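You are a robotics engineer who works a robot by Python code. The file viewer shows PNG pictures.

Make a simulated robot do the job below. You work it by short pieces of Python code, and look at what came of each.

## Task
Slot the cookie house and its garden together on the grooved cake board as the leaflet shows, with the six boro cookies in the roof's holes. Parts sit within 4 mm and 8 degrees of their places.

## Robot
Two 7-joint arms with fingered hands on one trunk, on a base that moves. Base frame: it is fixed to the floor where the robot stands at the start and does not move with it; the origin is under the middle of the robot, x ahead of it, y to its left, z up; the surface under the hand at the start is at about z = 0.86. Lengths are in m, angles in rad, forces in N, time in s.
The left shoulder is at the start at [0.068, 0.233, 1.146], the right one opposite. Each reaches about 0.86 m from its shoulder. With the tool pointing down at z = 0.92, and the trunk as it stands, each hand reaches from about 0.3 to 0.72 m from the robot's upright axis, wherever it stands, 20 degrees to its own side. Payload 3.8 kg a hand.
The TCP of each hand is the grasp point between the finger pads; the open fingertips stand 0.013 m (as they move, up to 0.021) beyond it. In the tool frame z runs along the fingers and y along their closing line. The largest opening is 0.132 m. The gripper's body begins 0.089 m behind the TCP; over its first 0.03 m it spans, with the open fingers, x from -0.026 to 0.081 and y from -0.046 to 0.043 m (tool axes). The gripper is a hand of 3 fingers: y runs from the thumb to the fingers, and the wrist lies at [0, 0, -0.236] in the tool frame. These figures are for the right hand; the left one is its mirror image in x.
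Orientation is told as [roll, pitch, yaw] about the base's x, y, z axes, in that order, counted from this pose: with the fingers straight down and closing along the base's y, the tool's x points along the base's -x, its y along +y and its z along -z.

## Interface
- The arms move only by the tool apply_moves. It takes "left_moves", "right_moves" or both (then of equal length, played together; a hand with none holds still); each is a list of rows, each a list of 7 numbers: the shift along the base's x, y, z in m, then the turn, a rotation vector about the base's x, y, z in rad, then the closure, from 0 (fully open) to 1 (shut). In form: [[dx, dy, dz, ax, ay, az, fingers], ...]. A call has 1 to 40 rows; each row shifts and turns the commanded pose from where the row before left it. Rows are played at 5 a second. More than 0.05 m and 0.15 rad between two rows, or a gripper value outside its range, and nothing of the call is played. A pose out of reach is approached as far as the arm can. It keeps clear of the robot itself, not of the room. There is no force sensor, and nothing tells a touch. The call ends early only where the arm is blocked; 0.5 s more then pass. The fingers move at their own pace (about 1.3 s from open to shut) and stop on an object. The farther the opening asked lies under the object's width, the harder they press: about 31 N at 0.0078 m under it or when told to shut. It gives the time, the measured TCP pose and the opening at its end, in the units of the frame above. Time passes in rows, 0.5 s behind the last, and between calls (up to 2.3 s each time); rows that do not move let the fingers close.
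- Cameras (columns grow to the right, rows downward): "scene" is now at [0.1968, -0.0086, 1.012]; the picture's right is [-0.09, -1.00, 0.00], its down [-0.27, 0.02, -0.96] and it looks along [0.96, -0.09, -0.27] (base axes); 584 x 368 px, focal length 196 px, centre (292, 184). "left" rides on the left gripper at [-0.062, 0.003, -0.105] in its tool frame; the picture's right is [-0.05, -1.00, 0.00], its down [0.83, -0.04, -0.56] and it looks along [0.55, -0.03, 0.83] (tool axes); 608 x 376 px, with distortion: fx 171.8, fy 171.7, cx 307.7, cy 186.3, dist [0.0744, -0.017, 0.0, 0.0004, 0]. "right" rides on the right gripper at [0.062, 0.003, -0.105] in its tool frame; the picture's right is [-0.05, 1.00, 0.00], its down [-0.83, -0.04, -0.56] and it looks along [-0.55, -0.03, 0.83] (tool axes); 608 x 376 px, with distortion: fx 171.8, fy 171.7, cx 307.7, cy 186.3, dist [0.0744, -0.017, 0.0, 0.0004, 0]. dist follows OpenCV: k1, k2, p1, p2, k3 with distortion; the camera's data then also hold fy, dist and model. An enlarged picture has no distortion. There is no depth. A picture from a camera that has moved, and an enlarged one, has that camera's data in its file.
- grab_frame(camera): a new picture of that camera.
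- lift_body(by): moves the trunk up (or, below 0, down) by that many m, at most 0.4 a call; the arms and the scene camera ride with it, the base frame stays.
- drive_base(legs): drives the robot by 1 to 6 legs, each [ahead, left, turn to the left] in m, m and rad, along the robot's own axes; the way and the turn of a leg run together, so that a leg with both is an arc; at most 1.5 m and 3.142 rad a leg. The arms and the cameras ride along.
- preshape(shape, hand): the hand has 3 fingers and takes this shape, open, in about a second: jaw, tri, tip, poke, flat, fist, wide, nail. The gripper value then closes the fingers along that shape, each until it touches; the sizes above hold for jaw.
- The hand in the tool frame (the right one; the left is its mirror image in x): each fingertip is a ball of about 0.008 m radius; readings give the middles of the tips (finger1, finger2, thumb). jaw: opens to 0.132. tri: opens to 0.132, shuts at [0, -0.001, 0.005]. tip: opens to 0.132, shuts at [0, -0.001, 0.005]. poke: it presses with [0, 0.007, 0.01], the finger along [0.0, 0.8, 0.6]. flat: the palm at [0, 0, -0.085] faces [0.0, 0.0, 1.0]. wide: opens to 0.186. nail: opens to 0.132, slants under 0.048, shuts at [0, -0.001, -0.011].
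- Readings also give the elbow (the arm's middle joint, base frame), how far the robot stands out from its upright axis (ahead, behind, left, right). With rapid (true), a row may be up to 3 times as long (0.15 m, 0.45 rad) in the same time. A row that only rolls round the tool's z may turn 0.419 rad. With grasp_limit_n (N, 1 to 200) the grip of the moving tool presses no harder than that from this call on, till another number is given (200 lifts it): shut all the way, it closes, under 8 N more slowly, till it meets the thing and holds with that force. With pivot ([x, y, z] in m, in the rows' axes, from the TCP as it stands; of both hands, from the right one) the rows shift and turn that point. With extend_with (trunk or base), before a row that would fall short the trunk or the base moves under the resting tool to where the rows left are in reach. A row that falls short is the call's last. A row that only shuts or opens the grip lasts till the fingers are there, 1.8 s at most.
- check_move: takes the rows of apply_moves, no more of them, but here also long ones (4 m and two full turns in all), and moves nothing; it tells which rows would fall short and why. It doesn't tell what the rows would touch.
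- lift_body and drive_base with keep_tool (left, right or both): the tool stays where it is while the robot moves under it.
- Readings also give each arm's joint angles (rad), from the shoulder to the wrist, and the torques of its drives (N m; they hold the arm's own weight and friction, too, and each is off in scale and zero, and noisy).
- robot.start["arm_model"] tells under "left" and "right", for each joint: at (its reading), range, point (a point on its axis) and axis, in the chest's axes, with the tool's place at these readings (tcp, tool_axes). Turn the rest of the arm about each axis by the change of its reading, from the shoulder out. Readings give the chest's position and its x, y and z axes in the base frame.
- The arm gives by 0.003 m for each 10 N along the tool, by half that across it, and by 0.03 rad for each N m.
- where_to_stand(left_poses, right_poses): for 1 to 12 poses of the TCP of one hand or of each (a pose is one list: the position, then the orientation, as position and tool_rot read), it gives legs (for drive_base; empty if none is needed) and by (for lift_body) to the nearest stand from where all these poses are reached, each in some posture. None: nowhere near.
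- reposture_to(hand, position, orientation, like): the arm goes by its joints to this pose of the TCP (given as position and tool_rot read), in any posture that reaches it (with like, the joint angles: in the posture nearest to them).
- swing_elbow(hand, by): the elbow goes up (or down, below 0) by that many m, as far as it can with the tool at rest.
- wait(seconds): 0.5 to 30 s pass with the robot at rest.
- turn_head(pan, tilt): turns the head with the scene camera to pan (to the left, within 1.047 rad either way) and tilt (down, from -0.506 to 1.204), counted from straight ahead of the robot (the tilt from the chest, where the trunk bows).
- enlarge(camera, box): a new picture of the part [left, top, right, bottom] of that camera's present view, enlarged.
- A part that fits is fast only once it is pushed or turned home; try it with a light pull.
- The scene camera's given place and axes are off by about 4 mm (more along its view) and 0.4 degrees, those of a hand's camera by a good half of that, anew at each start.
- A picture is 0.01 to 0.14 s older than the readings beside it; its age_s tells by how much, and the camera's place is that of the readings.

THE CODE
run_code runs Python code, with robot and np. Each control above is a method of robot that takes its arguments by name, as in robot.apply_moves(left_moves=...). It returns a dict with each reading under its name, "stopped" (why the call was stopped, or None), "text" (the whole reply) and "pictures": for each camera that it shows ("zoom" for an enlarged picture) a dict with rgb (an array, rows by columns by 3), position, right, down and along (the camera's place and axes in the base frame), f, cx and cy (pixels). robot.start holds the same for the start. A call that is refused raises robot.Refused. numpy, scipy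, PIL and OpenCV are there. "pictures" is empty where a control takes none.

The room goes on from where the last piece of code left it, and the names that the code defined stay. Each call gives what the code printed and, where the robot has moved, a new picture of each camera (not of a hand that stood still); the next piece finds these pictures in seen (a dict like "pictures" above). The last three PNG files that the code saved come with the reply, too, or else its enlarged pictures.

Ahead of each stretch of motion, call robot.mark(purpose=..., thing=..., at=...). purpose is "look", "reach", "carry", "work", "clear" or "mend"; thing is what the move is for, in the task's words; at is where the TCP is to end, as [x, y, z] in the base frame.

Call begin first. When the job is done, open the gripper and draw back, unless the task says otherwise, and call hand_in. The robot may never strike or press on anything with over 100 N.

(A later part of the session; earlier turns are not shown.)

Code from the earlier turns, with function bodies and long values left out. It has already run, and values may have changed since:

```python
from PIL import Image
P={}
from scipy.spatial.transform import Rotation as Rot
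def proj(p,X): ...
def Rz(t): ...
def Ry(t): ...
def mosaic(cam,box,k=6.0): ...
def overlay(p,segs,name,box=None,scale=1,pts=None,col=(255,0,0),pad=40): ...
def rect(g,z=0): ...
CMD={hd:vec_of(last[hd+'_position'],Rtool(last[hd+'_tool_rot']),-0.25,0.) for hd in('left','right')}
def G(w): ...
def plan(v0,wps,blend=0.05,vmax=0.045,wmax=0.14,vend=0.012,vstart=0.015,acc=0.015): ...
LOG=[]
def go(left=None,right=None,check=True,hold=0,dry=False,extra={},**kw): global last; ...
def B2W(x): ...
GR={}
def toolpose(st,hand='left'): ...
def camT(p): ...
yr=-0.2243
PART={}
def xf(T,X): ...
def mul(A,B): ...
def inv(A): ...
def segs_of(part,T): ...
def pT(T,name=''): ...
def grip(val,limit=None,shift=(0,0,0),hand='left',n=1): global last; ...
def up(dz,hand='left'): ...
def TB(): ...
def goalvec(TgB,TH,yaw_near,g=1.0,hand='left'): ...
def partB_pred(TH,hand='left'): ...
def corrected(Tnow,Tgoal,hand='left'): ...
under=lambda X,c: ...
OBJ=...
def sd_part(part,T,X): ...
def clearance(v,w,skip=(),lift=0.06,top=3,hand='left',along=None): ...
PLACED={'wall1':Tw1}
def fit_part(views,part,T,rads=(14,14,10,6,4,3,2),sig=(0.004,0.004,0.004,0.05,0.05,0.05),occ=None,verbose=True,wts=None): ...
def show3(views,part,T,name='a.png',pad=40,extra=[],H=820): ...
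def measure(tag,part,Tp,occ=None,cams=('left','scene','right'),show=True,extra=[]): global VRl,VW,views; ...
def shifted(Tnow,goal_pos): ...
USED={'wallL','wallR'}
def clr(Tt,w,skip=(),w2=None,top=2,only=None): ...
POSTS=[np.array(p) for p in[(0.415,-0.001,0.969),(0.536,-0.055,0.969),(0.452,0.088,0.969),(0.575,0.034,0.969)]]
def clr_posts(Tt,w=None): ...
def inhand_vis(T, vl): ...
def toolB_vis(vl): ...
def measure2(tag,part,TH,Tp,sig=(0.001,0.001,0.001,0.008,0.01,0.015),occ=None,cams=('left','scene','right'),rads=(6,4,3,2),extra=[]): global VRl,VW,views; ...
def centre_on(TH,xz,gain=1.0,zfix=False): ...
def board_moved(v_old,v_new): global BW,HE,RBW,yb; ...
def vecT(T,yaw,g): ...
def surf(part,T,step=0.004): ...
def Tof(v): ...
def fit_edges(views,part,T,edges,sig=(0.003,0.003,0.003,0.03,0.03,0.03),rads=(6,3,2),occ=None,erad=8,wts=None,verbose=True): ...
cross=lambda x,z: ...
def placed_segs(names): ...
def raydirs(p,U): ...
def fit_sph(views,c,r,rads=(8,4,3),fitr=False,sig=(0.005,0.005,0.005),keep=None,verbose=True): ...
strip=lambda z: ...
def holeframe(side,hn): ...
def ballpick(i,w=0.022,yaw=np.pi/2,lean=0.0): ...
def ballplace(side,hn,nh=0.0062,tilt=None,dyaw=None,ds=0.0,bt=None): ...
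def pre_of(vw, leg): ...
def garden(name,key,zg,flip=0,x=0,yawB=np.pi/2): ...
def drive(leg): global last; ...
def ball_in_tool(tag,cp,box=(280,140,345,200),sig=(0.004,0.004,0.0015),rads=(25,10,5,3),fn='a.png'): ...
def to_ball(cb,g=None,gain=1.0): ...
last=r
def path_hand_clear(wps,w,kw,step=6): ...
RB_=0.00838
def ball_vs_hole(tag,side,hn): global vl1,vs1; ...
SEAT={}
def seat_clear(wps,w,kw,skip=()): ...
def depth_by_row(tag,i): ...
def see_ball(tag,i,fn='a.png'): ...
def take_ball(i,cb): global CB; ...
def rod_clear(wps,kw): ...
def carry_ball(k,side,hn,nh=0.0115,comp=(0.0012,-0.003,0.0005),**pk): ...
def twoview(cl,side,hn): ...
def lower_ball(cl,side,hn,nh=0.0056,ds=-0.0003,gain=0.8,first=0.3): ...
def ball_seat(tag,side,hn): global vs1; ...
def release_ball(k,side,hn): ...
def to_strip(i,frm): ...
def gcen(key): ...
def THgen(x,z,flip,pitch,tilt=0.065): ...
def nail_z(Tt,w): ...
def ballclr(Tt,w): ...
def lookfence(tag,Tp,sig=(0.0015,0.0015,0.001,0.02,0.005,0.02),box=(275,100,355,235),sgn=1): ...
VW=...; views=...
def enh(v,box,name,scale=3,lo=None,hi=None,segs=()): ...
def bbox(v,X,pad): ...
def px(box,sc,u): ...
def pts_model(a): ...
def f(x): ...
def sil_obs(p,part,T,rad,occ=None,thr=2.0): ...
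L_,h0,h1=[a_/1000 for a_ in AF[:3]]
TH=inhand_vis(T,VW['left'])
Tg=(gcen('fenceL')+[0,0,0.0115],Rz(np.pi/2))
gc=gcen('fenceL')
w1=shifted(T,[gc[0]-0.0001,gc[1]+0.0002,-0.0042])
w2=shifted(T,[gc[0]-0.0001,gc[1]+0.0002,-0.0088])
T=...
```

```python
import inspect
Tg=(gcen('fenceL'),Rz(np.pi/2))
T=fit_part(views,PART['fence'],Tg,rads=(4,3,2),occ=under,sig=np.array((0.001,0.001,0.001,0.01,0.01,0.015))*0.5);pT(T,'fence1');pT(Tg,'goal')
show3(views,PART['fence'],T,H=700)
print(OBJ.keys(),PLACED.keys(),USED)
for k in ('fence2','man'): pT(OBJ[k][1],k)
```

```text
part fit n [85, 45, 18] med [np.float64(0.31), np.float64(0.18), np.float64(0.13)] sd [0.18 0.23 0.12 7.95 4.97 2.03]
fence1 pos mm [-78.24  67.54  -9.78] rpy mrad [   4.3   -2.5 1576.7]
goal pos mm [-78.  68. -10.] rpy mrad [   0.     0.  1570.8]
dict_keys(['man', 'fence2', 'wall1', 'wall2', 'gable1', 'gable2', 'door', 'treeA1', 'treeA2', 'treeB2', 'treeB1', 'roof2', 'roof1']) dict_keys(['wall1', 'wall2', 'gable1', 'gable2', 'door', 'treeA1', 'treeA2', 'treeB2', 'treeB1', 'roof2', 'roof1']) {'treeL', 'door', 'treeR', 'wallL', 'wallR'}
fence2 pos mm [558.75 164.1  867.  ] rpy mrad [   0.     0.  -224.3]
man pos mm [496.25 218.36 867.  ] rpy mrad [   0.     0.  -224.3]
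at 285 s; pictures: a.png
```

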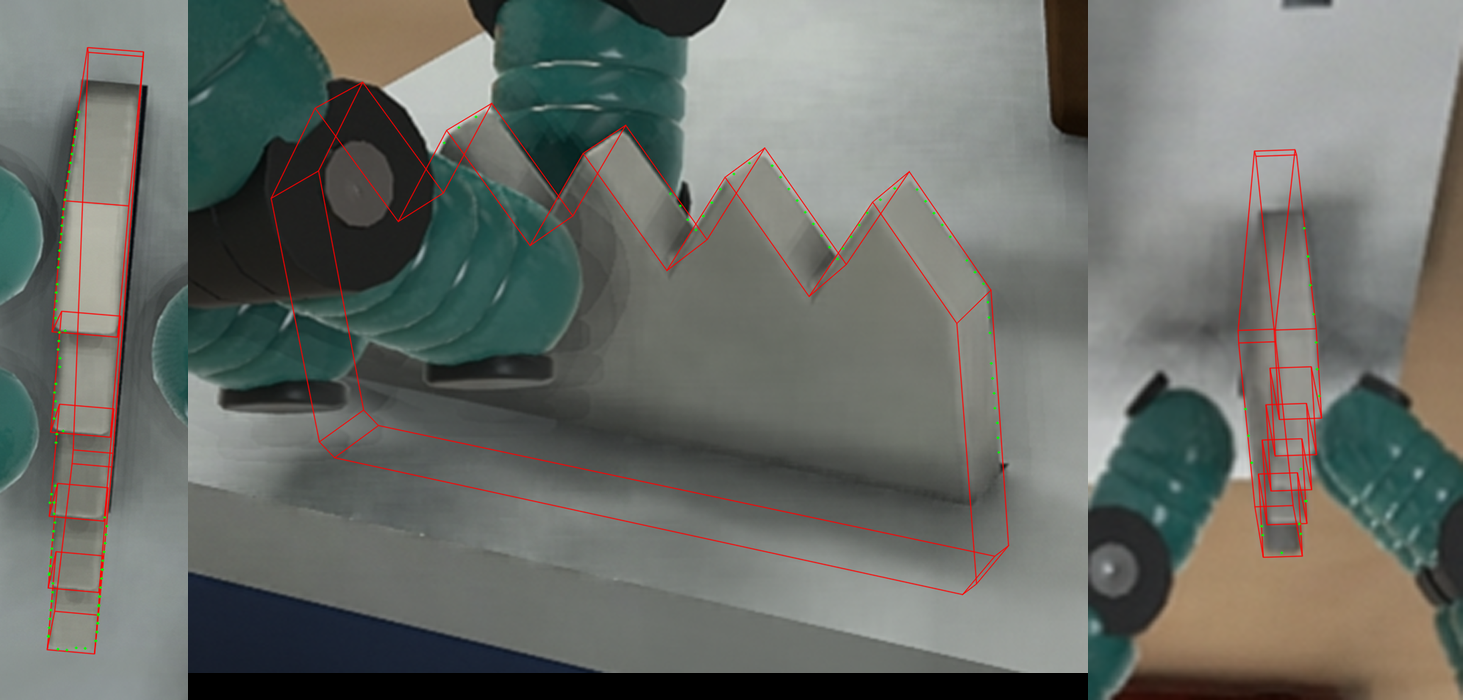

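```python
PLACED['fence1']=('fence',T) if isinstance(PLACED['door'],tuple) and isinstance(PLACED['door'][0],str) else T
print(PLACED['door'])
OBJ['fence1']=('fence',mul(TB(),T));USED.add('fenceL')
TH2=THgen(-17,27,0,+0.26)
Tf2=(OBJ['fence2'][1][0]+np.array([-0.002,0,0]),OBJ['fence2'][1][1])
Tt=mul(Tf2,inv(TH2));gv=vecT(Tt,yr,G(0.02));print(gv)
print('rack clr',clr(Tt,0.02,skip=('fence2',),top=3),clr_posts(Tt),clearance(gv,0.02,skip=('fence2',)))
Tg2=(gcen('fenceR'),Rz(np.pi/2));pv=goalvec(Tg2,TH2,1.41);print(pv,clr(Tof(pv),0.013,top=4),clr(Tof(pv),0.006,top=4))
print(POSTS)
for l in LOG[-12:]: print(l[0]['left'],l[1]['left_position'],l[1]['time_s'])
```

```text
(array([-0.0229,  0.0001, -0.0098]), array([[ 0.0203,  0.9997, -0.0119],
       [-0.9998,  0.0203,  0.0042],
       [ 0.0045,  0.0118,  0.9999]]))
[ 0.539   0.1681  0.8984  0.0063 -0.2677 -0.2158  0.8485]
rack clr [(14.8, 'man', 33)] 34.6 [(14.8, 'man')]
[ 0.3508 -0.4335  0.9057  0.2668  0.0236  1.4192  1.    ] [(6.0, 'roof2', 56), (31.5, 'gable2', 59), (39.1, 'wall2', 56), (58.3, 'treeA1', 59)] [(7.2, 'roof2', 57), (32.4, 'gable2', 59), (39.7, 'wall2', 57), (60.7, 'treeA1', 59)]
[array([ 0.415, -0.001,  0.969]), array([ 0.536, -0.055,  0.969]), array([0.452, 0.088, 0.969]), array([0.575, 0.034, 0.969])]
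[ 0.4685 -0.4044  0.9844  0.5679 -0.0916  1.4107  1.    ] [0.4684, -0.4005, 0.9833] 267.3
[ 0.4691 -0.4001  0.9775  0.5679 -0.0916  1.4107  1.    ] [0.4683, -0.3971, 0.9765] 268.5
[ 0.4691 -0.4001  0.9775  0.5679 -0.0916  1.4107  0.8977] [0.4684, -0.397, 0.9763] 269.6
[ 0.4344  0.1906  0.9024  0.1218  0.2385 -0.2328  0.8485] [0.4329, 0.1946, 0.9027] 274.1
[ 0.4333  0.1895  0.8975  0.1218  0.2385 -0.2328  0.9015] [0.431, 0.1939, 0.8982] 274.9
[ 0.4329  0.1887  0.8969  0.1218  0.2385 -0.2328  1.    ] [0.4306, 0.1926, 0.8978] 275.8
[ 0.4329  0.1887  0.9169  0.1218  0.2385 -0.2328  1.    ] [0.4322, 0.1918, 0.9178] 276.9
[ 0.3796 -0.2664  0.9214 -0.2694  0.1014  1.4241  1.    ] [0.3773, -0.2639, 0.9223] 281.0
[ 0.3797 -0.2674  0.916  -0.2413  0.1074  1.414   1.    ] [0.3776, -0.2648, 0.9153] 281.7
[ 0.3802 -0.2674  0.9117 -0.2413  0.1074  1.414   1.    ] [0.3785, -0.265, 0.9125] 282.7
[ 0.3803 -0.268   0.9059 -0.2413  0.1074  1.414   1.    ] [0.3781, -0.2646, 0.9055] 283.6
[ 0.3803 -0.268   0.9059 -0.2413  0.1074  1.414   0.9015] [0.3782, -0.2646, 0.9056] 284.8
at 285 s; pictures: none, as the robot has not moved
```

```python
PLACED['fence1']=T
c=CMD['left'].copy()
w1=c.copy();w1[:3]+=RBW@np.array([-0.001,0.004,0.035])
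w2=c.copy();w2[:3]+=RBW@np.array([-0.004,0.012,0.0]);w2[2]=1.005
g2=gv.copy();g2[:3]+=[0.0008,-0.002,0.004]
w3=g2.copy();w3[2]=1.012;w3[0]-=0.012;w3[1]-=0.02
w4=g2.copy();w4[2]+=0.04
wps=[w1,w2,w3,w4,g2];kw=dict(blend=[0.015,0.04,0.045,0.02],vstart=0.008,vend=0.008,vmax=0.045,acc=0.012)
D,T_=plan(CMD['left'],wps,**kw)
for d in D[::14]: print(d.round(3),clr(Tof(d),0.132*(1-d[6]),top=2),clr_posts(Tof(d)))
print(seat_clear(wps,0.014,kw))
go(left=wps,dry=True,**kw)
```

```text
[ 0.38  -0.268  0.906 -0.241  0.107  1.414  0.902] [(0.6, 'fence1', 23), (2.5, 'roof1', 56)] 176.1
[ 0.38  -0.266  0.92  -0.241  0.107  1.414  0.902] [(1.3, 'fence1', 0), (8.6, 'roof1', 54)] 182.8
[ 0.38  -0.265  0.932 -0.241  0.107  1.414  0.902] [(7.8, 'fence1', 0), (15.5, 'roof1', 50)] 189.2
[ 0.38  -0.264  0.943 -0.241  0.107  1.414  0.902] [(17.2, 'fence1', 21), (21.7, 'roof1', 48)] 195.3
[ 0.38  -0.262  0.954 -0.241  0.107  1.414  0.902] [(26.4, 'fence1', 21), (26.9, 'roof1', 68)] 198.4
[ 0.379 -0.26   0.967 -0.241  0.107  1.414  0.902] [(34.7, 'roof1', 68), (39.1, 'fence1', 21)] 201.0
[ 0.379 -0.257  0.985 -0.24   0.106  1.408  0.901] [(48.4, 'roof1', 68), (56.6, 'fence1', 21)] 202.6
[ 0.383 -0.244  0.999 -0.234  0.096  1.366  0.9  ] [(64.4, 'roof1', 68), (72.6, 'fence1', 22)] 196.9
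[ 0.39  -0.224  1.005 -0.222  0.078  1.284  0.897] [(79.1, 'roof1', 68), (83.2, 'fence1', 44)] 182.2
[ 0.395 -0.21   1.006 -0.213  0.065  1.229  0.895] [(86.7, 'roof1', 68), (87.2, 'fence1', 45)] 171.6
[ 0.399 -0.2    1.006 -0.207  0.055  1.187  0.894] [(91.6, 'fence1', 45), (93.3, 'roof1', 68)] 163.7
[ 0.403 -0.189  1.006 -0.2    0.045  1.145  0.893] [(97.2, 'fence1', 45), (100.5, 'roof1', 68)] 154.2
[ 0.407 -0.179  1.006 -0.194  0.036  1.103  0.891] [(104.0, 'fence1', 45), (108.3, 'roof1', 68)] 141.1
[ 0.411 -0.168  1.007 -0.188  0.026  1.061  0.89 ] [(111.6, 'fence1', 45), (116.4, 'roof1', 68)] 128.1
[ 0.415 -0.158  1.007 -0.181  0.016  1.019  0.889] [(119.9, 'fence1', 45), (121.9, 'treeB2', 68)] 115.3
[ 0.418 -0.148  1.007 -0.175  0.007  0.977  0.887] [(127.1, 'treeB2', 68), (128.8, 'fence1', 45)] 102.7
[ 0.422 -0.137  1.007 -0.168 -0.003  0.934  0.886] [(132.9, 'treeB2', 68), (142.6, 'roof1', 68)] 90.4
[ 0.426 -0.127  1.007 -0.162 -0.013  0.892  0.885] [(151.8, 'roof1', 68)] 78.6
[ 0.43  -0.117  1.007 -0.156 -0.022  0.85   0.883] [(161.1, 'roof1', 68)] 67.3
[ 0.434 -0.106  1.008 -0.149 -0.032  0.808  0.882] [] 57.0
[ 0.438 -0.096  1.008 -0.143 -0.042  0.766  0.88 ] [] 48.1
[ 0.442 -0.086  1.008 -0.136 -0.051  0.724  0.879] [] 41.5
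[ 0.445 -0.075  1.008 -0.13  -0.061  0.682  0.878] [] 38.1
[ 0.449 -0.065  1.008 -0.124 -0.071  0.64   0.876] [] 37.3
[ 0.453 -0.054  1.009 -0.117 -0.08   0.598  0.875] [] 36.7
[ 0.457 -0.044  1.009 -0.111 -0.09   0.556  0.874] [] 36.8
[ 0.461 -0.034  1.009 -0.105 -0.1    0.514  0.872] [] 37.6
[ 0.465 -0.023  1.009 -0.098 -0.109  0.472  0.871] [] 40.3
[ 0.469 -0.013  1.009 -0.092 -0.119  0.43   0.869] [] 44.8
[ 0.472 -0.003  1.009 -0.085 -0.129  0.388  0.868] [] 48.3
[ 0.476  0.008  1.01  -0.079 -0.138  0.346  0.867] [] 44.1
[ 0.48   0.018  1.01  -0.073 -0.148  0.304  0.865] [] 40.5
[ 0.484  0.028  1.01  -0.066 -0.158  0.262  0.864] [] 38.1
[ 0.488  0.039  1.01  -0.06  -0.168  0.22   0.863] [] 38.3
[ 0.492  0.049  1.01  -0.053 -0.177  0.178  0.861] [(134.3, 'fence2', 21)] 40.6
[ 0.496  0.06   1.01  -0.047 -0.187  0.136  0.86 ] [(127.0, 'fence2', 21)] 43.7
[ 0.499  0.07   1.011 -0.041 -0.197  0.093  0.859] [(120.3, 'fence2', 21)] 47.0
[ 0.503  0.08   1.011 -0.034 -0.206  0.051  0.857] [(114.2, 'fence2', 22), (128.7, 'man', 29)] 50.1
[ 0.507  0.091  1.011 -0.028 -0.216  0.009  0.856] [(108.5, 'fence2', 22), (120.8, 'man', 29)] 52.7
[ 0.511  0.101  1.011 -0.021 -0.226 -0.033  0.854] [(102.6, 'fence2', 44), (113.7, 'man', 29)] 54.7
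[ 0.52   0.123  1.009 -0.008 -0.246 -0.121  0.852] [(90.6, 'fence2', 45), (95.7, 'man', 45)] 54.7
[ 0.528  0.144  0.999  0.002 -0.262 -0.19   0.849] [(76.0, 'man', 45), (76.2, 'fence2', 45)] 47.2
[ 0.534  0.156  0.979  0.006 -0.268 -0.216  0.848] [(56.4, 'fence2', 45), (56.5, 'man', 45)] 43.9
[ 0.536  0.16   0.964  0.006 -0.268 -0.216  0.848] [(42.4, 'fence2', 45), (45.8, 'man', 45)] 43.7
[ 0.538  0.163  0.951  0.006 -0.268 -0.216  0.848] [(30.3, 'fence2', 45), (38.0, 'man', 25)] 43.5
[ 0.539  0.165  0.937  0.006 -0.268 -0.216  0.848] [(19.6, 'fence2', 23), (30.0, 'man', 27)] 42.1
[ 0.54   0.166  0.922  0.006 -0.268 -0.216  0.848] [(8.7, 'fence2', 23), (23.3, 'man', 29)] 39.5
[ 0.54   0.166  0.908  0.006 -0.268 -0.216  0.848] [(4.9, 'fence2', 23), (18.9, 'man', 32)] 36.3
32.3
20 rows; every row is in reach
left fingertips at the last pose, as now bent (base frame): [[0.553, 0.18, 0.902], [0.531, 0.186, 0.896], [0.536, 0.155, 0.898]]
at 285 s; pictures: scene
```

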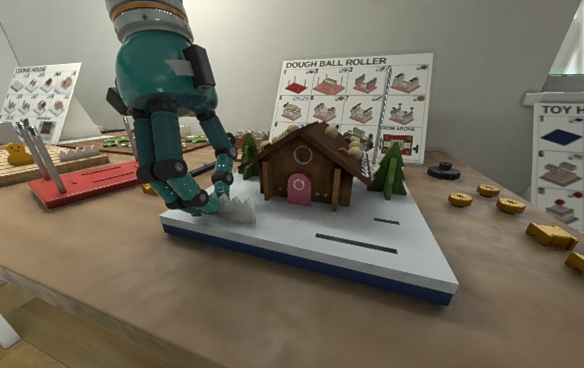

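```python
robot.mark(purpose='reach',thing='second fence',at=[float(x) for x in gv[:3]])
go(left=wps,**kw)
Tp=mul(inv(toolpose(last)),Tf2);pT(Tp,'pred')
P['g2']=mosaic('left',[255,60,365,245]);v=camT(P['g2'])
overlay(v,segs_of(PART['fence'],Tp),'a.png',box='auto',pad=120,scale=1.2)
```

```text
20 rows; t 289.2 stopped None
left meas [ 0.5392  0.1691  0.9021  0.0083 -0.2568 -0.214   0.0195] err mm/mrad [-0.6  3.  -0.3  2.  11.   1.8] q [1.906, 2.145, -1.95, 1.623, -1.316, 0.984, -1.735]
pred pos mm [-9.01 -3.48 38.36] rpy mrad [ 3075.   -248.3 -3123. ]
at 289 s; pictures: scene, left, a.png
```

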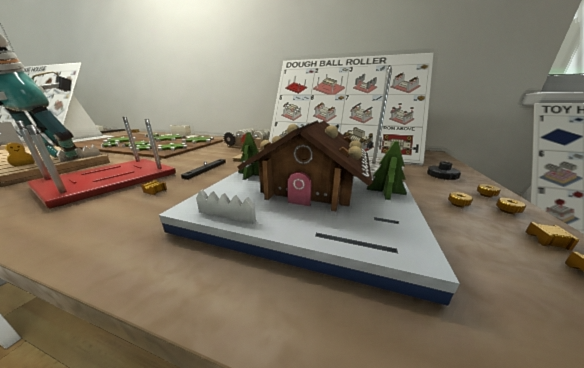

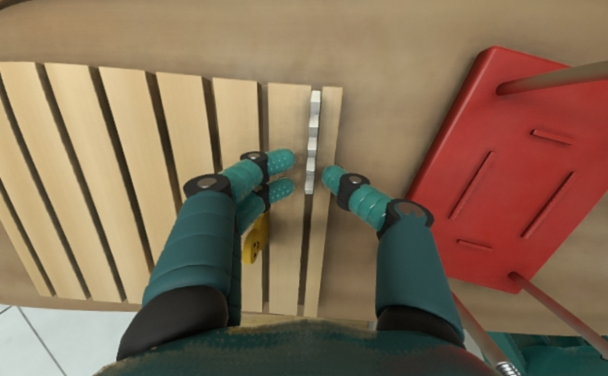

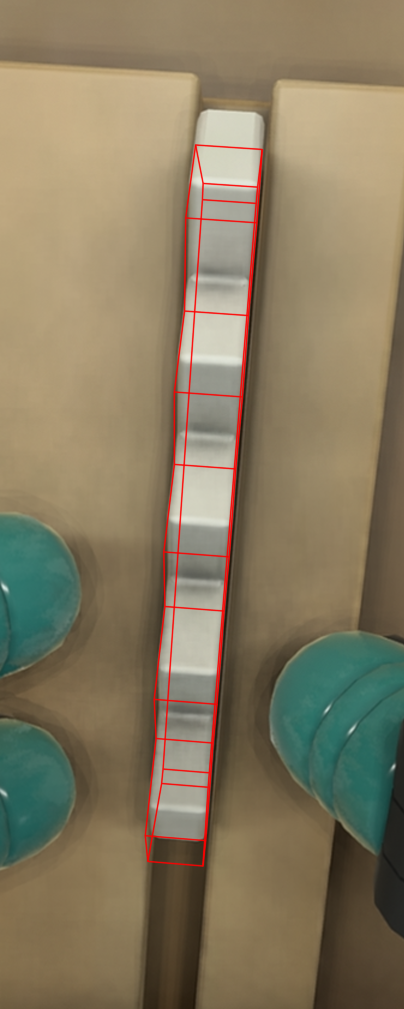

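```python
Tp2=mul(Tp,(np.array([0.003,0,0]),np.eye(3)))
ed=[(0,*cross(x*L_,h1-0.0004)) for x in (0.8,0.4,0,-0.4)]+[(0,*cross(L_,0.0275)),(0,*cross(-L_,0.0275))]
Tf=fit_edges([v],PART['fence'],Tp2,ed,sig=(0.002,0.002,0.001,0.005,0.003,0.02),rads=(10,5,3,2),erad=12);pT(Tf,'in tool');pT(TH2,'nominal')
overlay(v,segs_of(PART['fence'],Tf),'a.png',box='auto',pad=120,scale=1.2,pts=fit_part.OB[0][2])
cv=centre_on(Tf,(-17,27),zfix=True);print(cv-CMD['left'])
pT(mul(toolpose(last),Tf),'world')
```

```text
n [219] edges [(np.float64(-2.2), np.float32(18.2)), (np.float64(-0.8), np.float32(26.1)), (np.float64(0.3), np.float32(27.2)), (np.float64(0.6), np.float32(28.9)), (np.float64(0.3), np.float32(56.1)), (np.float64(-0.3), np.float32(52.2))] sd [0.14 0.03 0.2  1.09 4.7  0.75]
in tool pos mm [-12.15  -3.74  38.84] rpy mrad [ 3070.3  -233.8 -3124.2]
nominal pos mm [-9.49 -2.25 34.9 ] rpy mrad [ 3074.3  -259.4 -3124.3]
[ 0.0026 -0.0017 -0.0037  0.      0.      0.      0.    ]
world pos mm [559.78 163.17 867.29] rpy mrad [  -5.   -14.6 -224.1]
at 289 s; pictures: a.png
```

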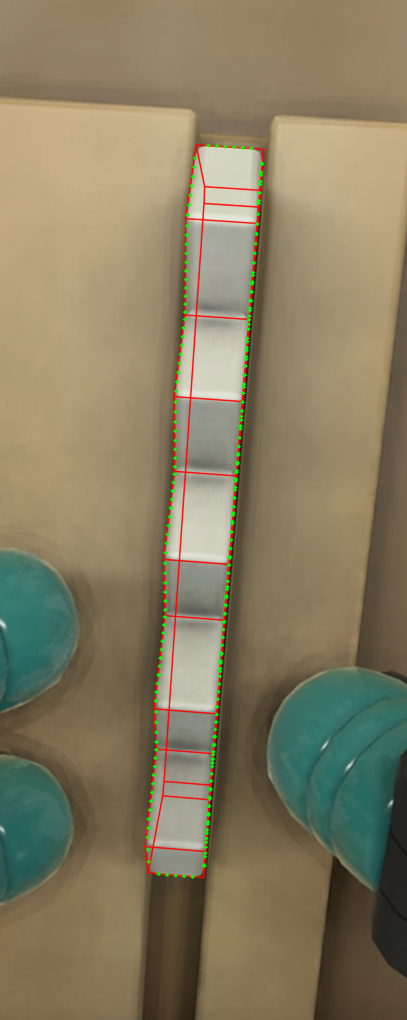

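```python
cv[6]=G(0.013)
go(left=[cv],vstart=0.006,vend=0.006)
def lookfence2(tag,Tp,sig=(0.002,0.002,0.001,0.005,0.003,0.02),xs=(0.8,0.4,0,-0.4)):
    P[tag]=mosaic('left',[265,60,365,245]);v=camT(P[tag])
    ed=[(0,*cross(x*L_,h1-0.0004)) for x in xs]+[(0,*cross(L_,0.0275)),(0,*cross(-L_,0.0275))]
    T=fit_edges([v],PART['fence'],Tp,ed,sig=sig,rads=(8,5,3,2),erad=10);pT(T,'in tool')
    overlay(v,segs_of(PART['fence'],T),'a.png',box='auto',pad=120,scale=1.2,pts=fit_part.OB[0][2]);return T
Tf=lookfence2('g3',(TH2[0],Tf[1]))
cv=centre_on(Tf,(-17,27),zfix=True);print(cv-CMD['left'])
```

```text
1 rows; t 289.8 stopped None
left meas [ 0.5419  0.1674  0.8983  0.0079 -0.2587 -0.2139  0.015 ] err mm/mrad [-0.5  3.  -0.4  1.6  9.   1.9] q [1.901, 2.136, -1.955, 1.623, -1.316, 0.972, -1.726]
n [166] edges [(np.float64(1.0), np.float32(20.0)), (np.float64(0.2), np.float32(26.5)), (np.float64(0.0), np.float32(27.1)), (np.float64(-0.3), np.float32(26.6)), (np.float64(3.5), np.float32(2.5)), (np.float64(0.1), np.float32(48.7))] sd [0.14 0.03 0.2  1.16 4.26 0.8 ]
in tool pos mm [-10.24  -1.64  35.8 ] rpy mrad [ 3075.8  -240.5 -3123.1]
[ 0.0006  0.0005 -0.001   0.      0.      0.      0.    ]
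at 290 s; pictures: scene, left, a.png
```

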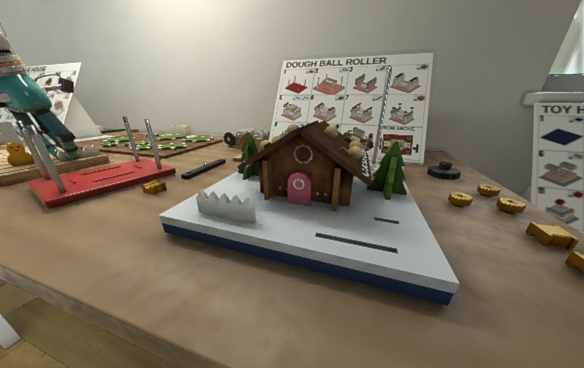

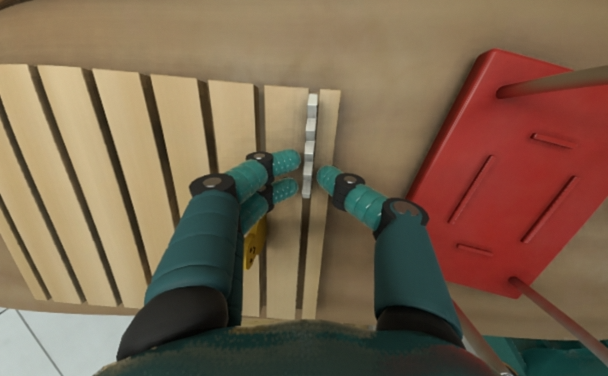

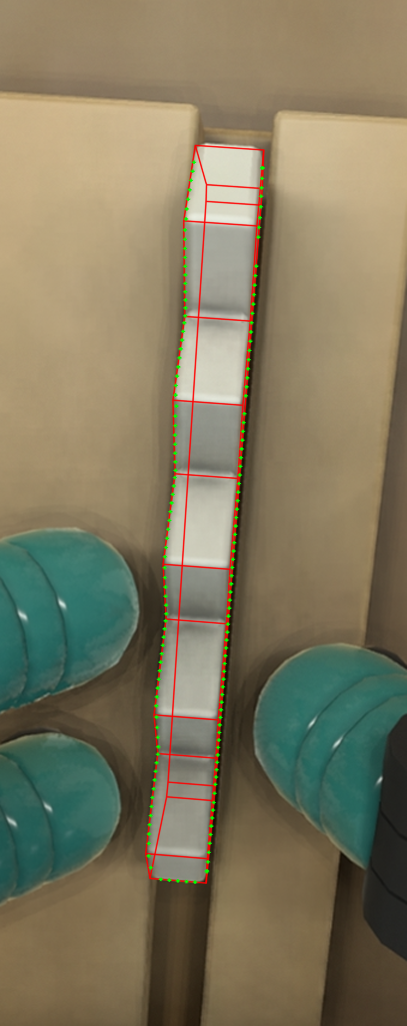

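```python
grip(1.0,12,shift=(0.0003,0.0002,-0.0008))
robot.mark(purpose='carry',thing='second fence',at=[float(x) for x in pv[:3]])
go(left=[up(0.02)],vstart=0.006,vend=0.012)
TH=lookfence2('g4',(TH2[0],Tf[1]),sig=(0.002,0.002,0.001,0.02,0.005,0.02));pT(TH2,'nominal')
```

```text
t 290.7 stopped None
left meas [ 0.5417  0.1666  0.8975  0.0079 -0.2587 -0.2139  0.0028] err mm/mrad [-1.   2.  -0.4  1.6  9.   1.9] q [1.899, 2.135, -1.957, 1.623, -1.316, 0.969, -1.726]
[[-0.0123, 0.0081, 0.0056], [0.0117, 0.0093, 0.0046], [-0.0004, -0.0102, 0.0035]]
2 rows; t 291.5 stopped None
left meas [ 0.5413  0.1665  0.919   0.0079 -0.2587 -0.2139  0.0025] err mm/mrad [-1.4  1.9  1.1  1.6  9.   1.9] q [1.904, 2.154, -1.901, 1.625, -1.321, 1.033, -1.726]
n [190] edges [(np.float64(-1.8), np.float32(19.5)), (np.float64(-0.5), np.float32(26.7)), (np.float64(0.3), np.float32(32.0)), (np.float64(0.7), np.float32(31.5)), (np.float64(0.3), np.float32(62.5)), (np.float64(-0.5), np.float32(58.5))] sd [0.13 0.05 0.21 1.7  4.52 1.11]
in tool pos mm [-10.59  -2.52  34.19] rpy mrad [ 3074.1  -243.1 -3111. ]
nominal pos mm [-9.49 -2.25 34.9 ] rpy mrad [ 3074.3  -259.4 -3124.3]
at 291 s; pictures: scene, left, a.png
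```

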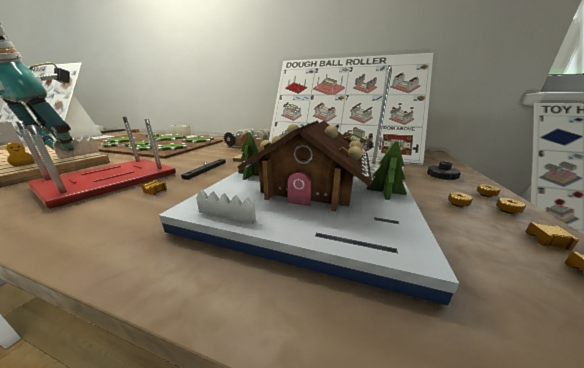

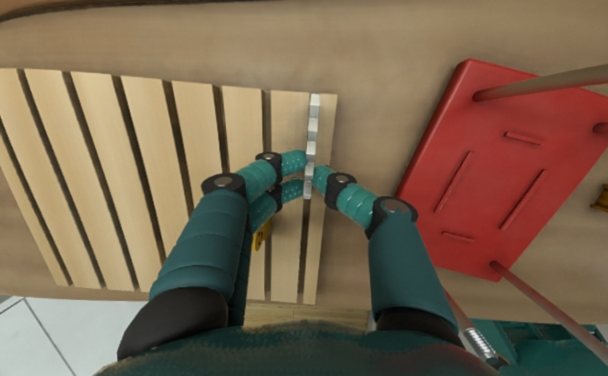

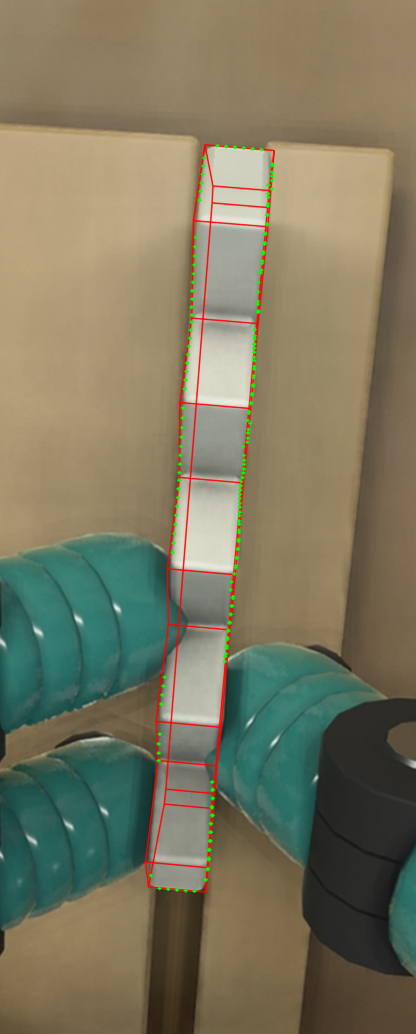

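```python
del OBJ['fence2']
TH=(TH[0],TH[1]@Ry(0.0))
Rn=Rot.from_euler('xyz',[3.0741,-0.255,-3.111]).as_matrix();pT((TH[0],Rn),'used');
c0=xf(TH,[-0.017,0,0.027]);TH=(c0-Rn@np.array([-0.017,0,0.027]),Rn);pT(TH,'TH')
Th=(Tg2[0]+[0,0,0.015],Tg2[1]);hv=goalvec(Th,TH,1.41);hv[:3]+=[0.001,-0.003,0.0005];print(hv)
c=CMD['left'].copy()
w1=c.copy();w1[2]=1.035;w1[1]-=0.01
w2=c+(hv-c)*0.8;w2[:3]=[0.362,-0.27,1.025]
w3=hv.copy();w3[2]=0.985;w3[0]-=0.004
wps=[w1,w2,w3,hv];kw=dict(blend=[0.045,0.08,0.04],vstart=0.012,vend=0.006,vmax=0.045,acc=0.012)
D,T_=plan(CMD['left'],wps,**kw)
SF=surf(PART['fence'],TH) 
def part_clear(d,SF):
    X=xf(Tof(d),SF);o=[(round(float(sd_part(PART[k],T,X).min())*1000,1),n) for n,(k,T) in OBJ.items()]
    pc=min(np.linalg.norm(X[:,None]-np.array([p-[0,0,z] for p in POSTS for z in np.linspace(0,0.08,9)])[None],axis=2).min()-0.004,9)
    bc=min(np.linalg.norm(X-B2W(c),axis=1).min()-RB_ for c in SEAT.values())
    return sorted(o)[0],round(pc*1000,1),round(bc*1000,1)
for d in D[::22]: print(d.round(3),clr(Tof(d),0.006,top=1),clr_posts(Tof(d)),part_clear(d,SF))
print(seat_clear(wps,0.006,kw))
go(left=wps,dry=True,**kw)
```

```text
used pos mm [-10.59  -2.52  34.19] rpy mrad [ 3074.1  -255.  -3111. ]
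TH pos mm [-10.23  -2.51  34.31] rpy mrad [ 3074.1  -255.  -3111. ]
[ 0.3516 -0.4369  0.9205  0.2625  0.0246  1.4327  1.    ]
[ 0.543  0.165  0.918  0.006 -0.268 -0.216  1.   ] [(26.2, 'man', 31)] 40.1 ((43.6, 'man'), np.float64(103.2), np.float64(462.2))
[ 0.543  0.163  0.94   0.006 -0.268 -0.216  1.   ] [(37.2, 'man', 29)] 44.7 ((48.2, 'man'), np.float64(101.8), np.float64(459.7))
[ 0.543  0.161  0.962  0.006 -0.268 -0.216  1.   ] [(51.2, 'man', 45)] 49.6 ((52.6, 'man'), np.float64(100.5), np.float64(457.8))
[ 0.543  0.159  0.984  0.006 -0.268 -0.216  1.   ] [(65.4, 'man', 45)] 54.7 ((63.2, 'man'), np.float64(99.2), np.float64(456.1))
[ 0.54   0.149  1.019  0.01  -0.264 -0.194  1.   ] [(95.8, 'man', 45)] 69.3 ((91.4, 'man'), np.float64(92.3), np.float64(448.8))
[ 0.526  0.115  1.034  0.025 -0.246 -0.094  1.   ] [(124.5, 'man', 45)] 78.8 ((124.3, 'man'), np.float64(68.2), np.float64(417.7))
[ 0.517  0.094  1.034  0.036 -0.234 -0.027  1.   ] [] 76.1 ((141.6, 'man'), np.float64(55.7), np.float64(394.3))
[ 0.508  0.074  1.033  0.045 -0.223  0.036  1.   ] [] 72.5 ((159.5, 'man'), np.float64(46.8), np.float64(372.4))
[ 0.5    0.053  1.033  0.055 -0.212  0.099  1.   ] [] 68.8 ((176.3, 'man'), np.float64(39.8), np.float64(350.6))
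[ 0.491  0.033  1.032  0.065 -0.201  0.162  1.   ] [] 66.5 ((191.8, 'man'), np.float64(40.8), np.float64(329.1))
[ 0.482  0.013  1.032  0.075 -0.19   0.225  1.   ] [] 69.1 ((205.8, 'man'), np.float64(48.8), np.float64(307.8))
[ 0.474 -0.008  1.031  0.085 -0.178  0.288  1.   ] [] 71.0 ((220.5, 'man'), np.float64(49.8), np.float64(286.7))
[ 0.465 -0.028  1.031  0.094 -0.167  0.351  1.   ] [] 66.1 ((230.8, 'treeB2'), np.float64(49.0), np.float64(266.0))
[ 0.456 -0.048  1.03   0.104 -0.156  0.414  1.   ] [] 65.1 ((213.9, 'treeB2'), np.float64(43.3), np.float64(245.6))
[ 0.448 -0.068  1.03   0.114 -0.145  0.477  1.   ] [] 69.4 ((198.0, 'treeB2'), np.float64(45.2), np.float64(225.7))
[ 0.439 -0.089  1.029  0.124 -0.134  0.54   1.   ] [] 76.3 ((181.8, 'fence1'), np.float64(54.3), np.float64(206.5))
[ 0.431 -0.109  1.029  0.133 -0.123  0.603  1.   ] [] 84.9 ((163.0, 'fence1'), np.float64(68.2), np.float64(188.0))
[ 0.422 -0.129  1.028  0.143 -0.111  0.665  1.   ] [] 98.7 ((144.5, 'fence1'), np.float64(84.7), np.float64(170.4))
[ 0.413 -0.149  1.028  0.153 -0.1    0.728  1.   ] [(145.5, 'roof1', 68)] 116.4 ((127.2, 'fence1'), np.float64(102.6), np.float64(154.0))
[ 0.405 -0.17   1.027  0.163 -0.089  0.791  1.   ] [(128.2, 'fence1', 68)] 136.5 ((111.6, 'fence1'), np.float64(121.6), np.float64(139.2))
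[ 0.396 -0.19   1.027  0.173 -0.078  0.854  1.   ] [(115.4, 'fence1', 45)] 158.2 ((98.7, 'fence1'), np.float64(141.1), np.float64(126.5))
[ 0.373 -0.254  1.023  0.201 -0.045  1.039  1.   ] [(82.8, 'roof1', 68)] 229.3 ((77.6, 'roof1'), np.float64(202.5), np.float64(100.7))
[ 0.356 -0.34   1.008  0.233 -0.01   1.24   1.   ] [(43.7, 'roof1', 68)] 308.3 ((48.9, 'roof1'), np.float64(280.9), np.float64(81.8))
[ 0.354 -0.367  1.002  0.241  0.     1.295  1.   ] [(39.7, 'roof2', 67)] 330.3 ((43.0, 'roof1'), np.float64(305.4), np.float64(84.5))
[ 0.352 -0.388  0.997  0.248  0.008  1.337  1.   ] [(42.1, 'roof2', 67)] 347.9 ((42.3, 'roof1'), np.float64(324.8), np.float64(86.3))
[ 0.349 -0.418  0.986  0.257  0.018  1.396  1.   ] [(45.1, 'roof2', 67)] 372.5 ((42.5, 'roof2'), np.float64(352.4), np.float64(80.5))
[ 0.349 -0.436  0.961  0.262  0.024  1.431  1.   ] [(35.9, 'roof2', 67)] 386.6 ((41.8, 'roof2'), np.float64(368.6), np.float64(78.7))
[ 0.351 -0.437  0.936  0.262  0.025  1.433  1.   ] [(22.6, 'roof2', 51)] 386.6 ((40.4, 'roof2'), np.float64(368.5), np.float64(76.1))
41.0
21 rows; every row is in reach
left fingertips at the last pose, as now bent (base frame): [[0.343, -0.42, 0.919], [0.339, -0.442, 0.913], [0.359, -0.434, 0.916]]
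at 291 s; pictures: scene
```

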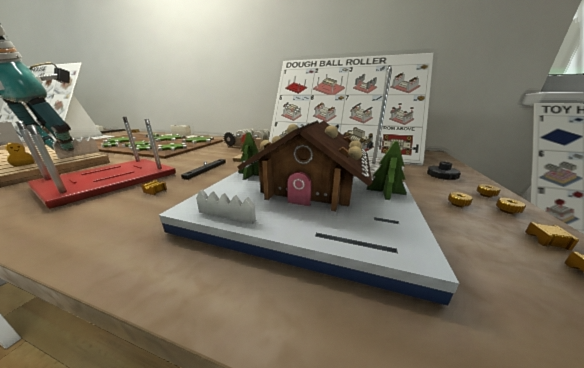

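```python
go(left=wps,**kw)
Tp=partB_pred(TH);pT(Tp,'pred')
T=measure2('h1',PART['fence'],TH,Tp,rads=(8,5,3,2));pT(Tg2,'goal')
```

```text
21 rows; t 296.1 stopped None
left meas [ 0.3505 -0.4336  0.9192  0.2545  0.0208  1.4321  0.0024] err mm/mrad [-1.1  3.3 -1.3 -8.  -3.7 -0.5] q [2.15, 0.628, -1.573, 1.948, -1.25, 1.503, 1.829]
pred pos mm [-77.97 -67.9    4.08] rpy mrad [  -4.8    7.3 1569.9]
board fit: med 0.082 inl 126 / 146
left cam shift mm [-0.09 -0.29  1.06]
board fit: med 0.064 inl 373 / 381
scene cam shift mm [-0.16 -1.14 -0.18]
board fit: med 0.06 inl 139 / 140
right cam shift mm [-0.94 -1.25  0.55]
by hand pos mm [-78.11 -68.37   5.16] rpy mrad [  -4.3    8.5 1570.8]
part fit n [177, 153, 25] med [np.float64(0.63), np.float64(0.17), np.float64(0.89)] sd [0.07 0.09 0.06 3.15 2.16 2.39]
ALL pos mm [-79.05 -67.85   5.03] rpy mrad [  36.7    4.4 1565.5]
goal pos mm [-78. -68. -10.] rpy mrad [   0.     0.  1570.8]
at 296 s; pictures: scene, left, a.png
```

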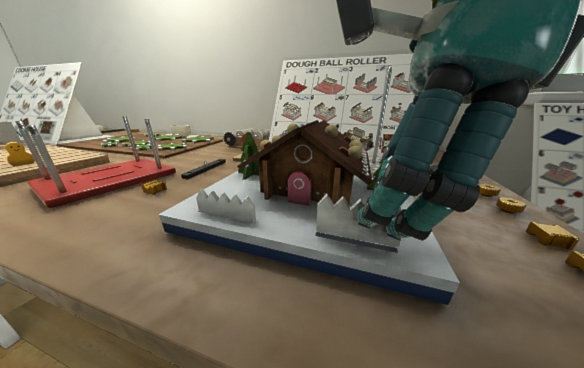

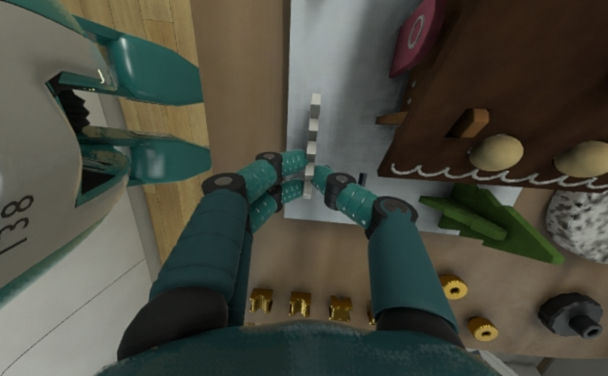

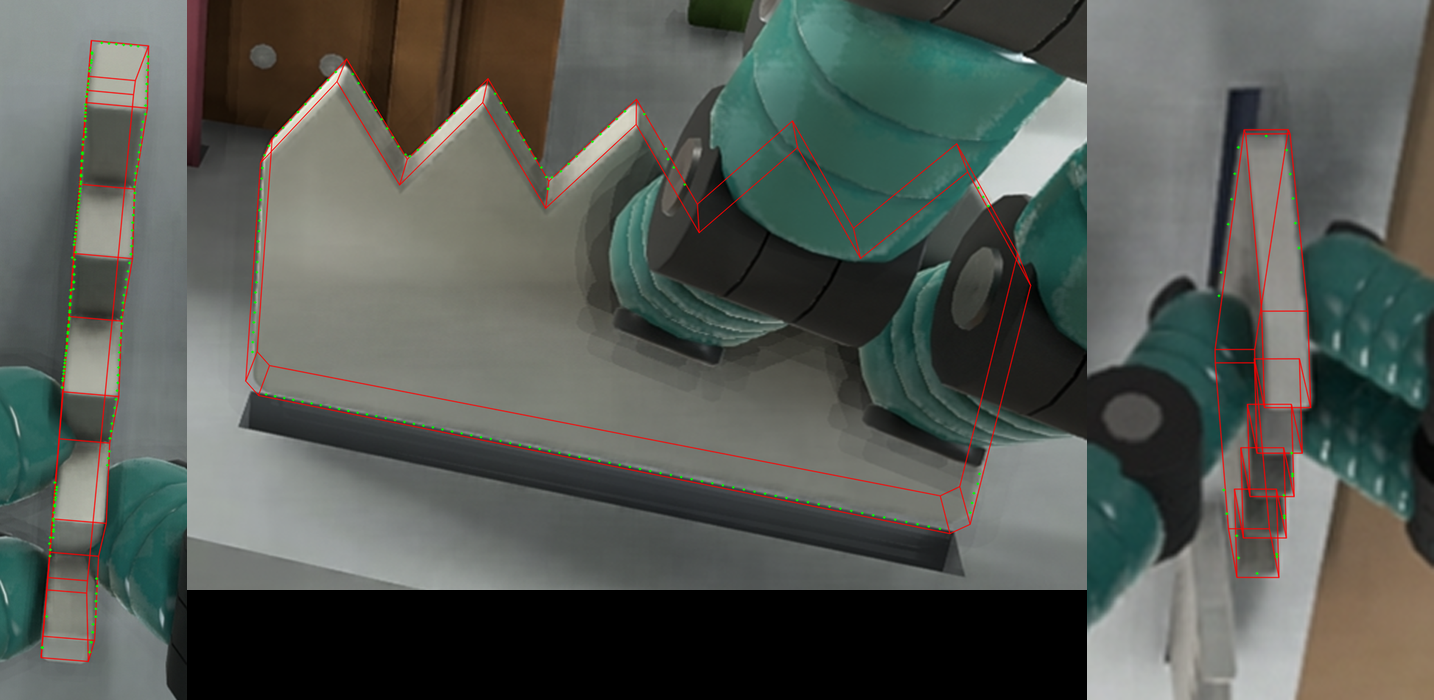

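```python
Ta=fit_part(views,PART['fence'],T,rads=(4,3,2),sig=np.array((0.001,0.001,0.001,0.03,0.01,0.015)));pT(Ta,'free')
Tb=fit_part(views[1:],PART['fence'],T,rads=(4,3,2),sig=np.array((0.001,0.001,0.001,0.03,0.01,0.015)));pT(Tb,'others')
vr=VW['right']
X=np.vstack(segs_of(PART['fence'],Ta));q=proj(vr,X);b=[int(q[:,0].min()-50),int(q[:,1].min()-60),int(q[:,0].max()+50),int(q[:,1].max()+30)]
im=Image.fromarray(vr['rgb']).crop(b);s=1000/im.height;im=im.resize((int(im.width*s),1000),Image.LANCZOS)
from PIL import ImageDraw,ImageOps
im=ImageOps.autocontrast(im);im2=im.copy();dr=ImageDraw.Draw(im2)
for sg in segs_of(PART['fence'],Ta):
    q=(proj(vr,np.array(sg))+0.5-b[:2])*s;dr.line([tuple(x) for x in q],fill=(255,0,0))
o=Image.new('RGB',(im.width*2,1000));o.paste(im,(0,0));o.paste(im2,(im.width,0));o.save('a.png')
```

```text
part fit n [181, 154, 24] med [np.float64(0.65), np.float64(0.18), np.float64(0.78)] sd [0.07 0.09 0.06 3.15 2.13 2.35]
free pos mm [-79.05 -67.84   5.03] rpy mrad [  36.7    4.3 1565.5]
part fit n [153, 23] med [np.float64(0.1), np.float64(1.13)] sd [0.09 0.23 0.16 9.06 3.54 5.83]
others pos mm [-79.06 -67.85   4.98] rpy mrad [  52.     4.7 1565.6]
at 296 s; pictures: a.png
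```

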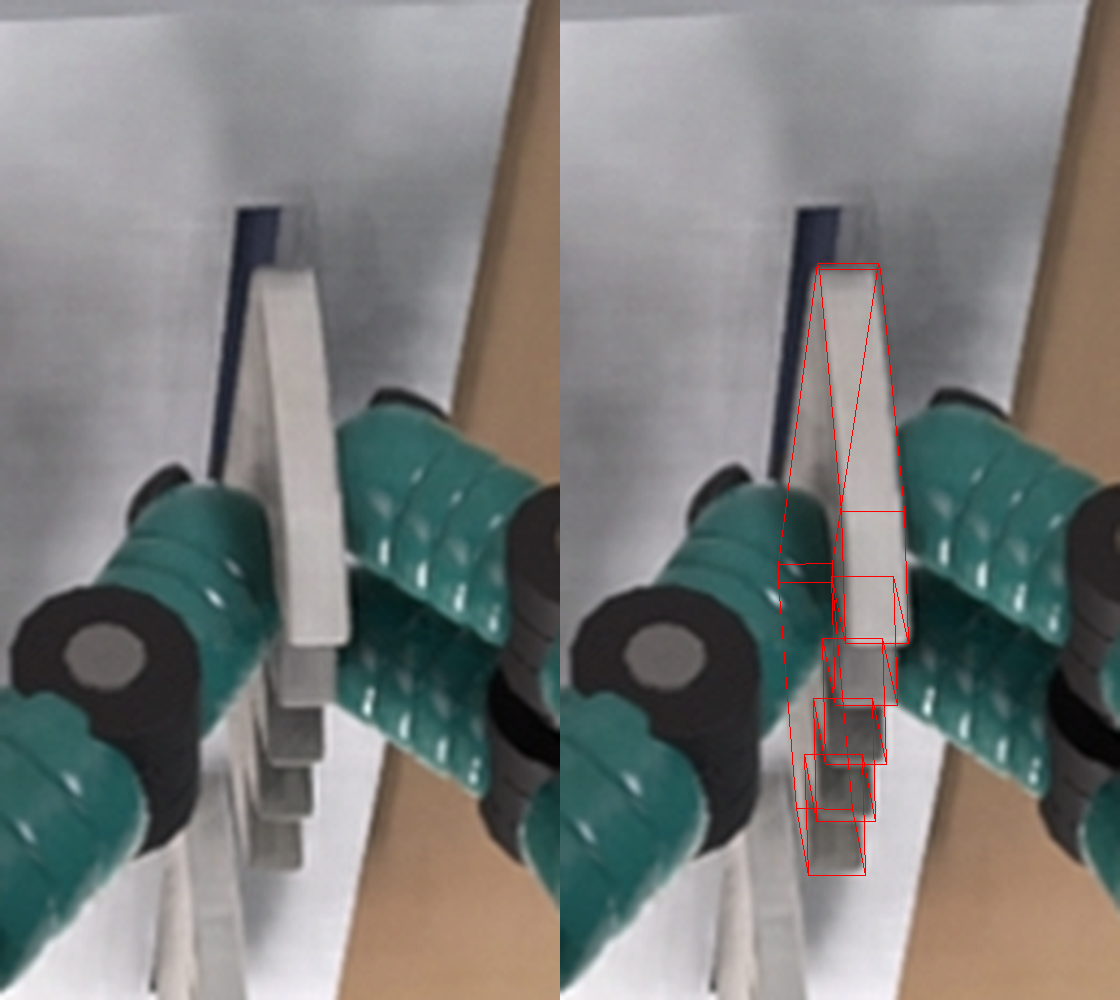

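```python
TH=mul(inv(toolB_vis(VW['left'])),Ta);pT(TH,'TH')
v1=corrected(Ta,(Tg2[0]+[0,0,0.0115],Tg2[1]));print(v1-CMD['left'])
vf=v1.copy();vf[2]-=0.0105;print(clr(Tof(vf),0.013,top=2),clr(Tof(vf),0.006,top=2))
go(left=[v1],vstart=0.004,vend=0.004)
T=measure2('h2',PART['fence'],TH,Ta,rads=(5,3,2))
```

```text
TH pos mm [-10.72  -1.6   34.62] rpy mrad [ 3113.8  -250.4 -3105.9]
[-0.     -0.0003 -0.0036 -0.0018 -0.0346  0.0102  0.    ]
[(8.7, 'roof2', 56), (34.3, 'gable2', 58)] [(9.9, 'roof2', 56), (35.4, 'gable2', 59)]
2 rows; t 296.8 stopped None
left meas [ 0.3491 -0.4333  0.916   0.2501 -0.0072  1.4441  0.0024] err mm/mrad [ -2.5   3.9  -0.9 -10.5   2.9   1.3] q [2.157, 0.62, -1.583, 1.969, -1.274, 1.494, 1.873]
board fit: med 0.068 inl 114 / 139
left cam shift mm [ 0.02 -0.9   1.23]
board fit: med 0.037 inl 237 / 247
scene cam shift mm [-0.13 -1.15 -0.23]
board fit: med 0.058 inl 136 / 140
right cam shift mm [-0.7  -1.28  0.51]
by hand pos mm [-79.61 -68.04   1.96] rpy mrad [   6.     1.3 1572.7]
part fit n [192, 160, 22] med [np.float64(0.71), np.float64(0.21), np.float64(0.6)] sd [0.06 0.11 0.07 3.75 2.41 2.44]
ALL pos mm [-79.32 -68.38   2.24] rpy mrad [  -0.3    9.1 1568.3]
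at 297 s; pictures: scene, left, a.png
```

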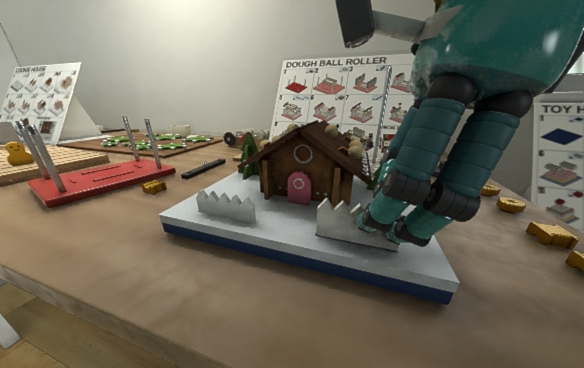

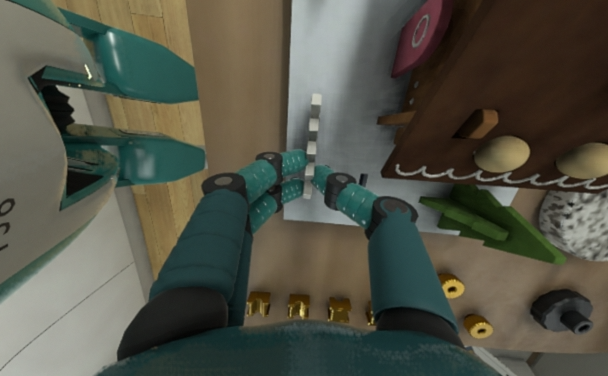

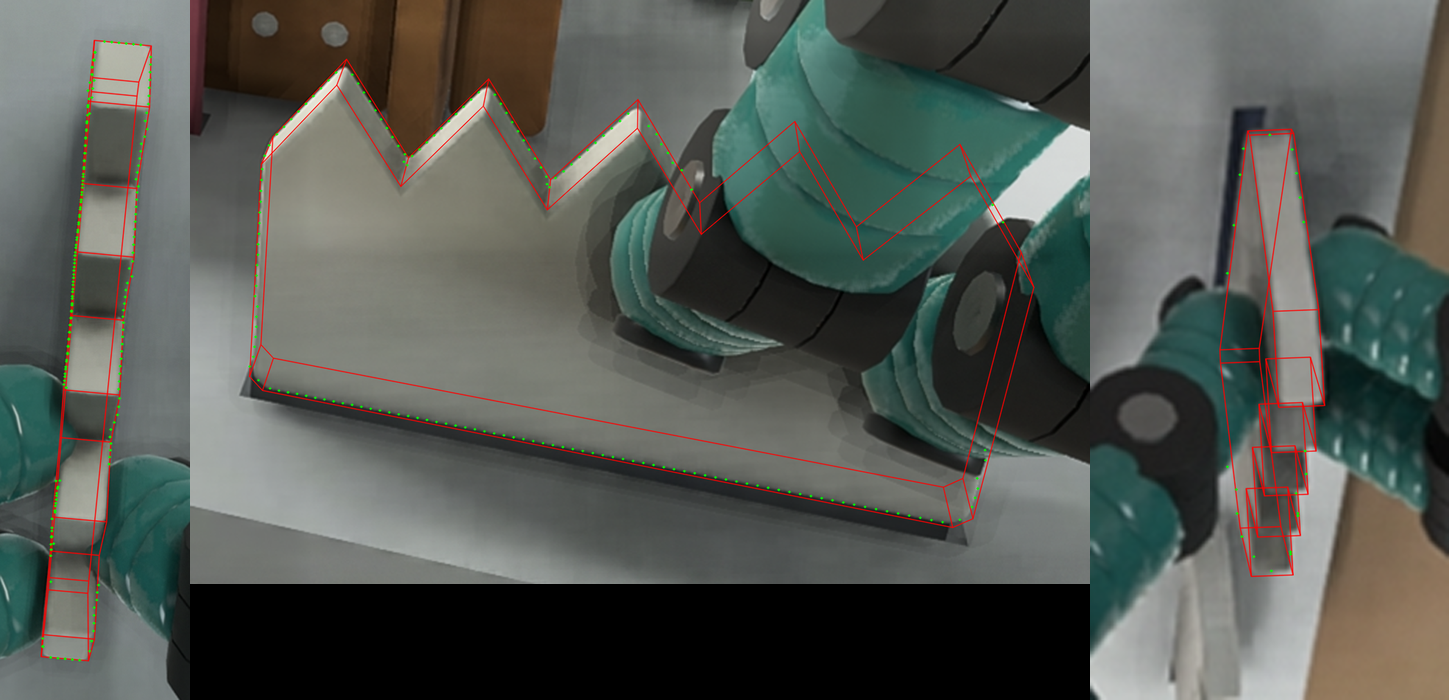

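```python
v2=shifted(T,Tg2[0]+[0.0002,0,0.0105])
go(left=[v2],vstart=0.004,vend=0.004)
T=measure2('h3',PART['fence'],TH,T,rads=(4,3,2),occ=under)
```

```text
1 rows; t 297.3 stopped None
left meas [ 0.3516 -0.4334  0.9147  0.2499 -0.0087  1.4459  0.0024] err mm/mrad [ -1.5   3.7  -0.5 -10.8   1.4   3. ] q [2.154, 0.621, -1.587, 1.965, -1.279, 1.492, 1.868]
board fit: med 0.074 inl 113 / 125
left cam shift mm [-0.05 -0.46  0.44]
board fit: med 0.048 inl 280 / 288
scene cam shift mm [-0.24 -1.17 -0.18]
board fit: med 0.06 inl 134 / 141
right cam shift mm [-0.78 -1.34  0.48]
by hand pos mm [-77.36 -67.5   -0.1 ] rpy mrad [   5.3    2.7 1574.5]
part fit n [94, 146, 23] med [np.float64(0.64), np.float64(0.15), np.float64(0.63)] sd [0.07 0.13 0.08 4.13 2.42 2.8 ]
ALL pos mm [-77.15 -67.59   0.22] rpy mrad [  -0.9    5.3 1573.4]
at 297 s; pictures: scene, a.png
```

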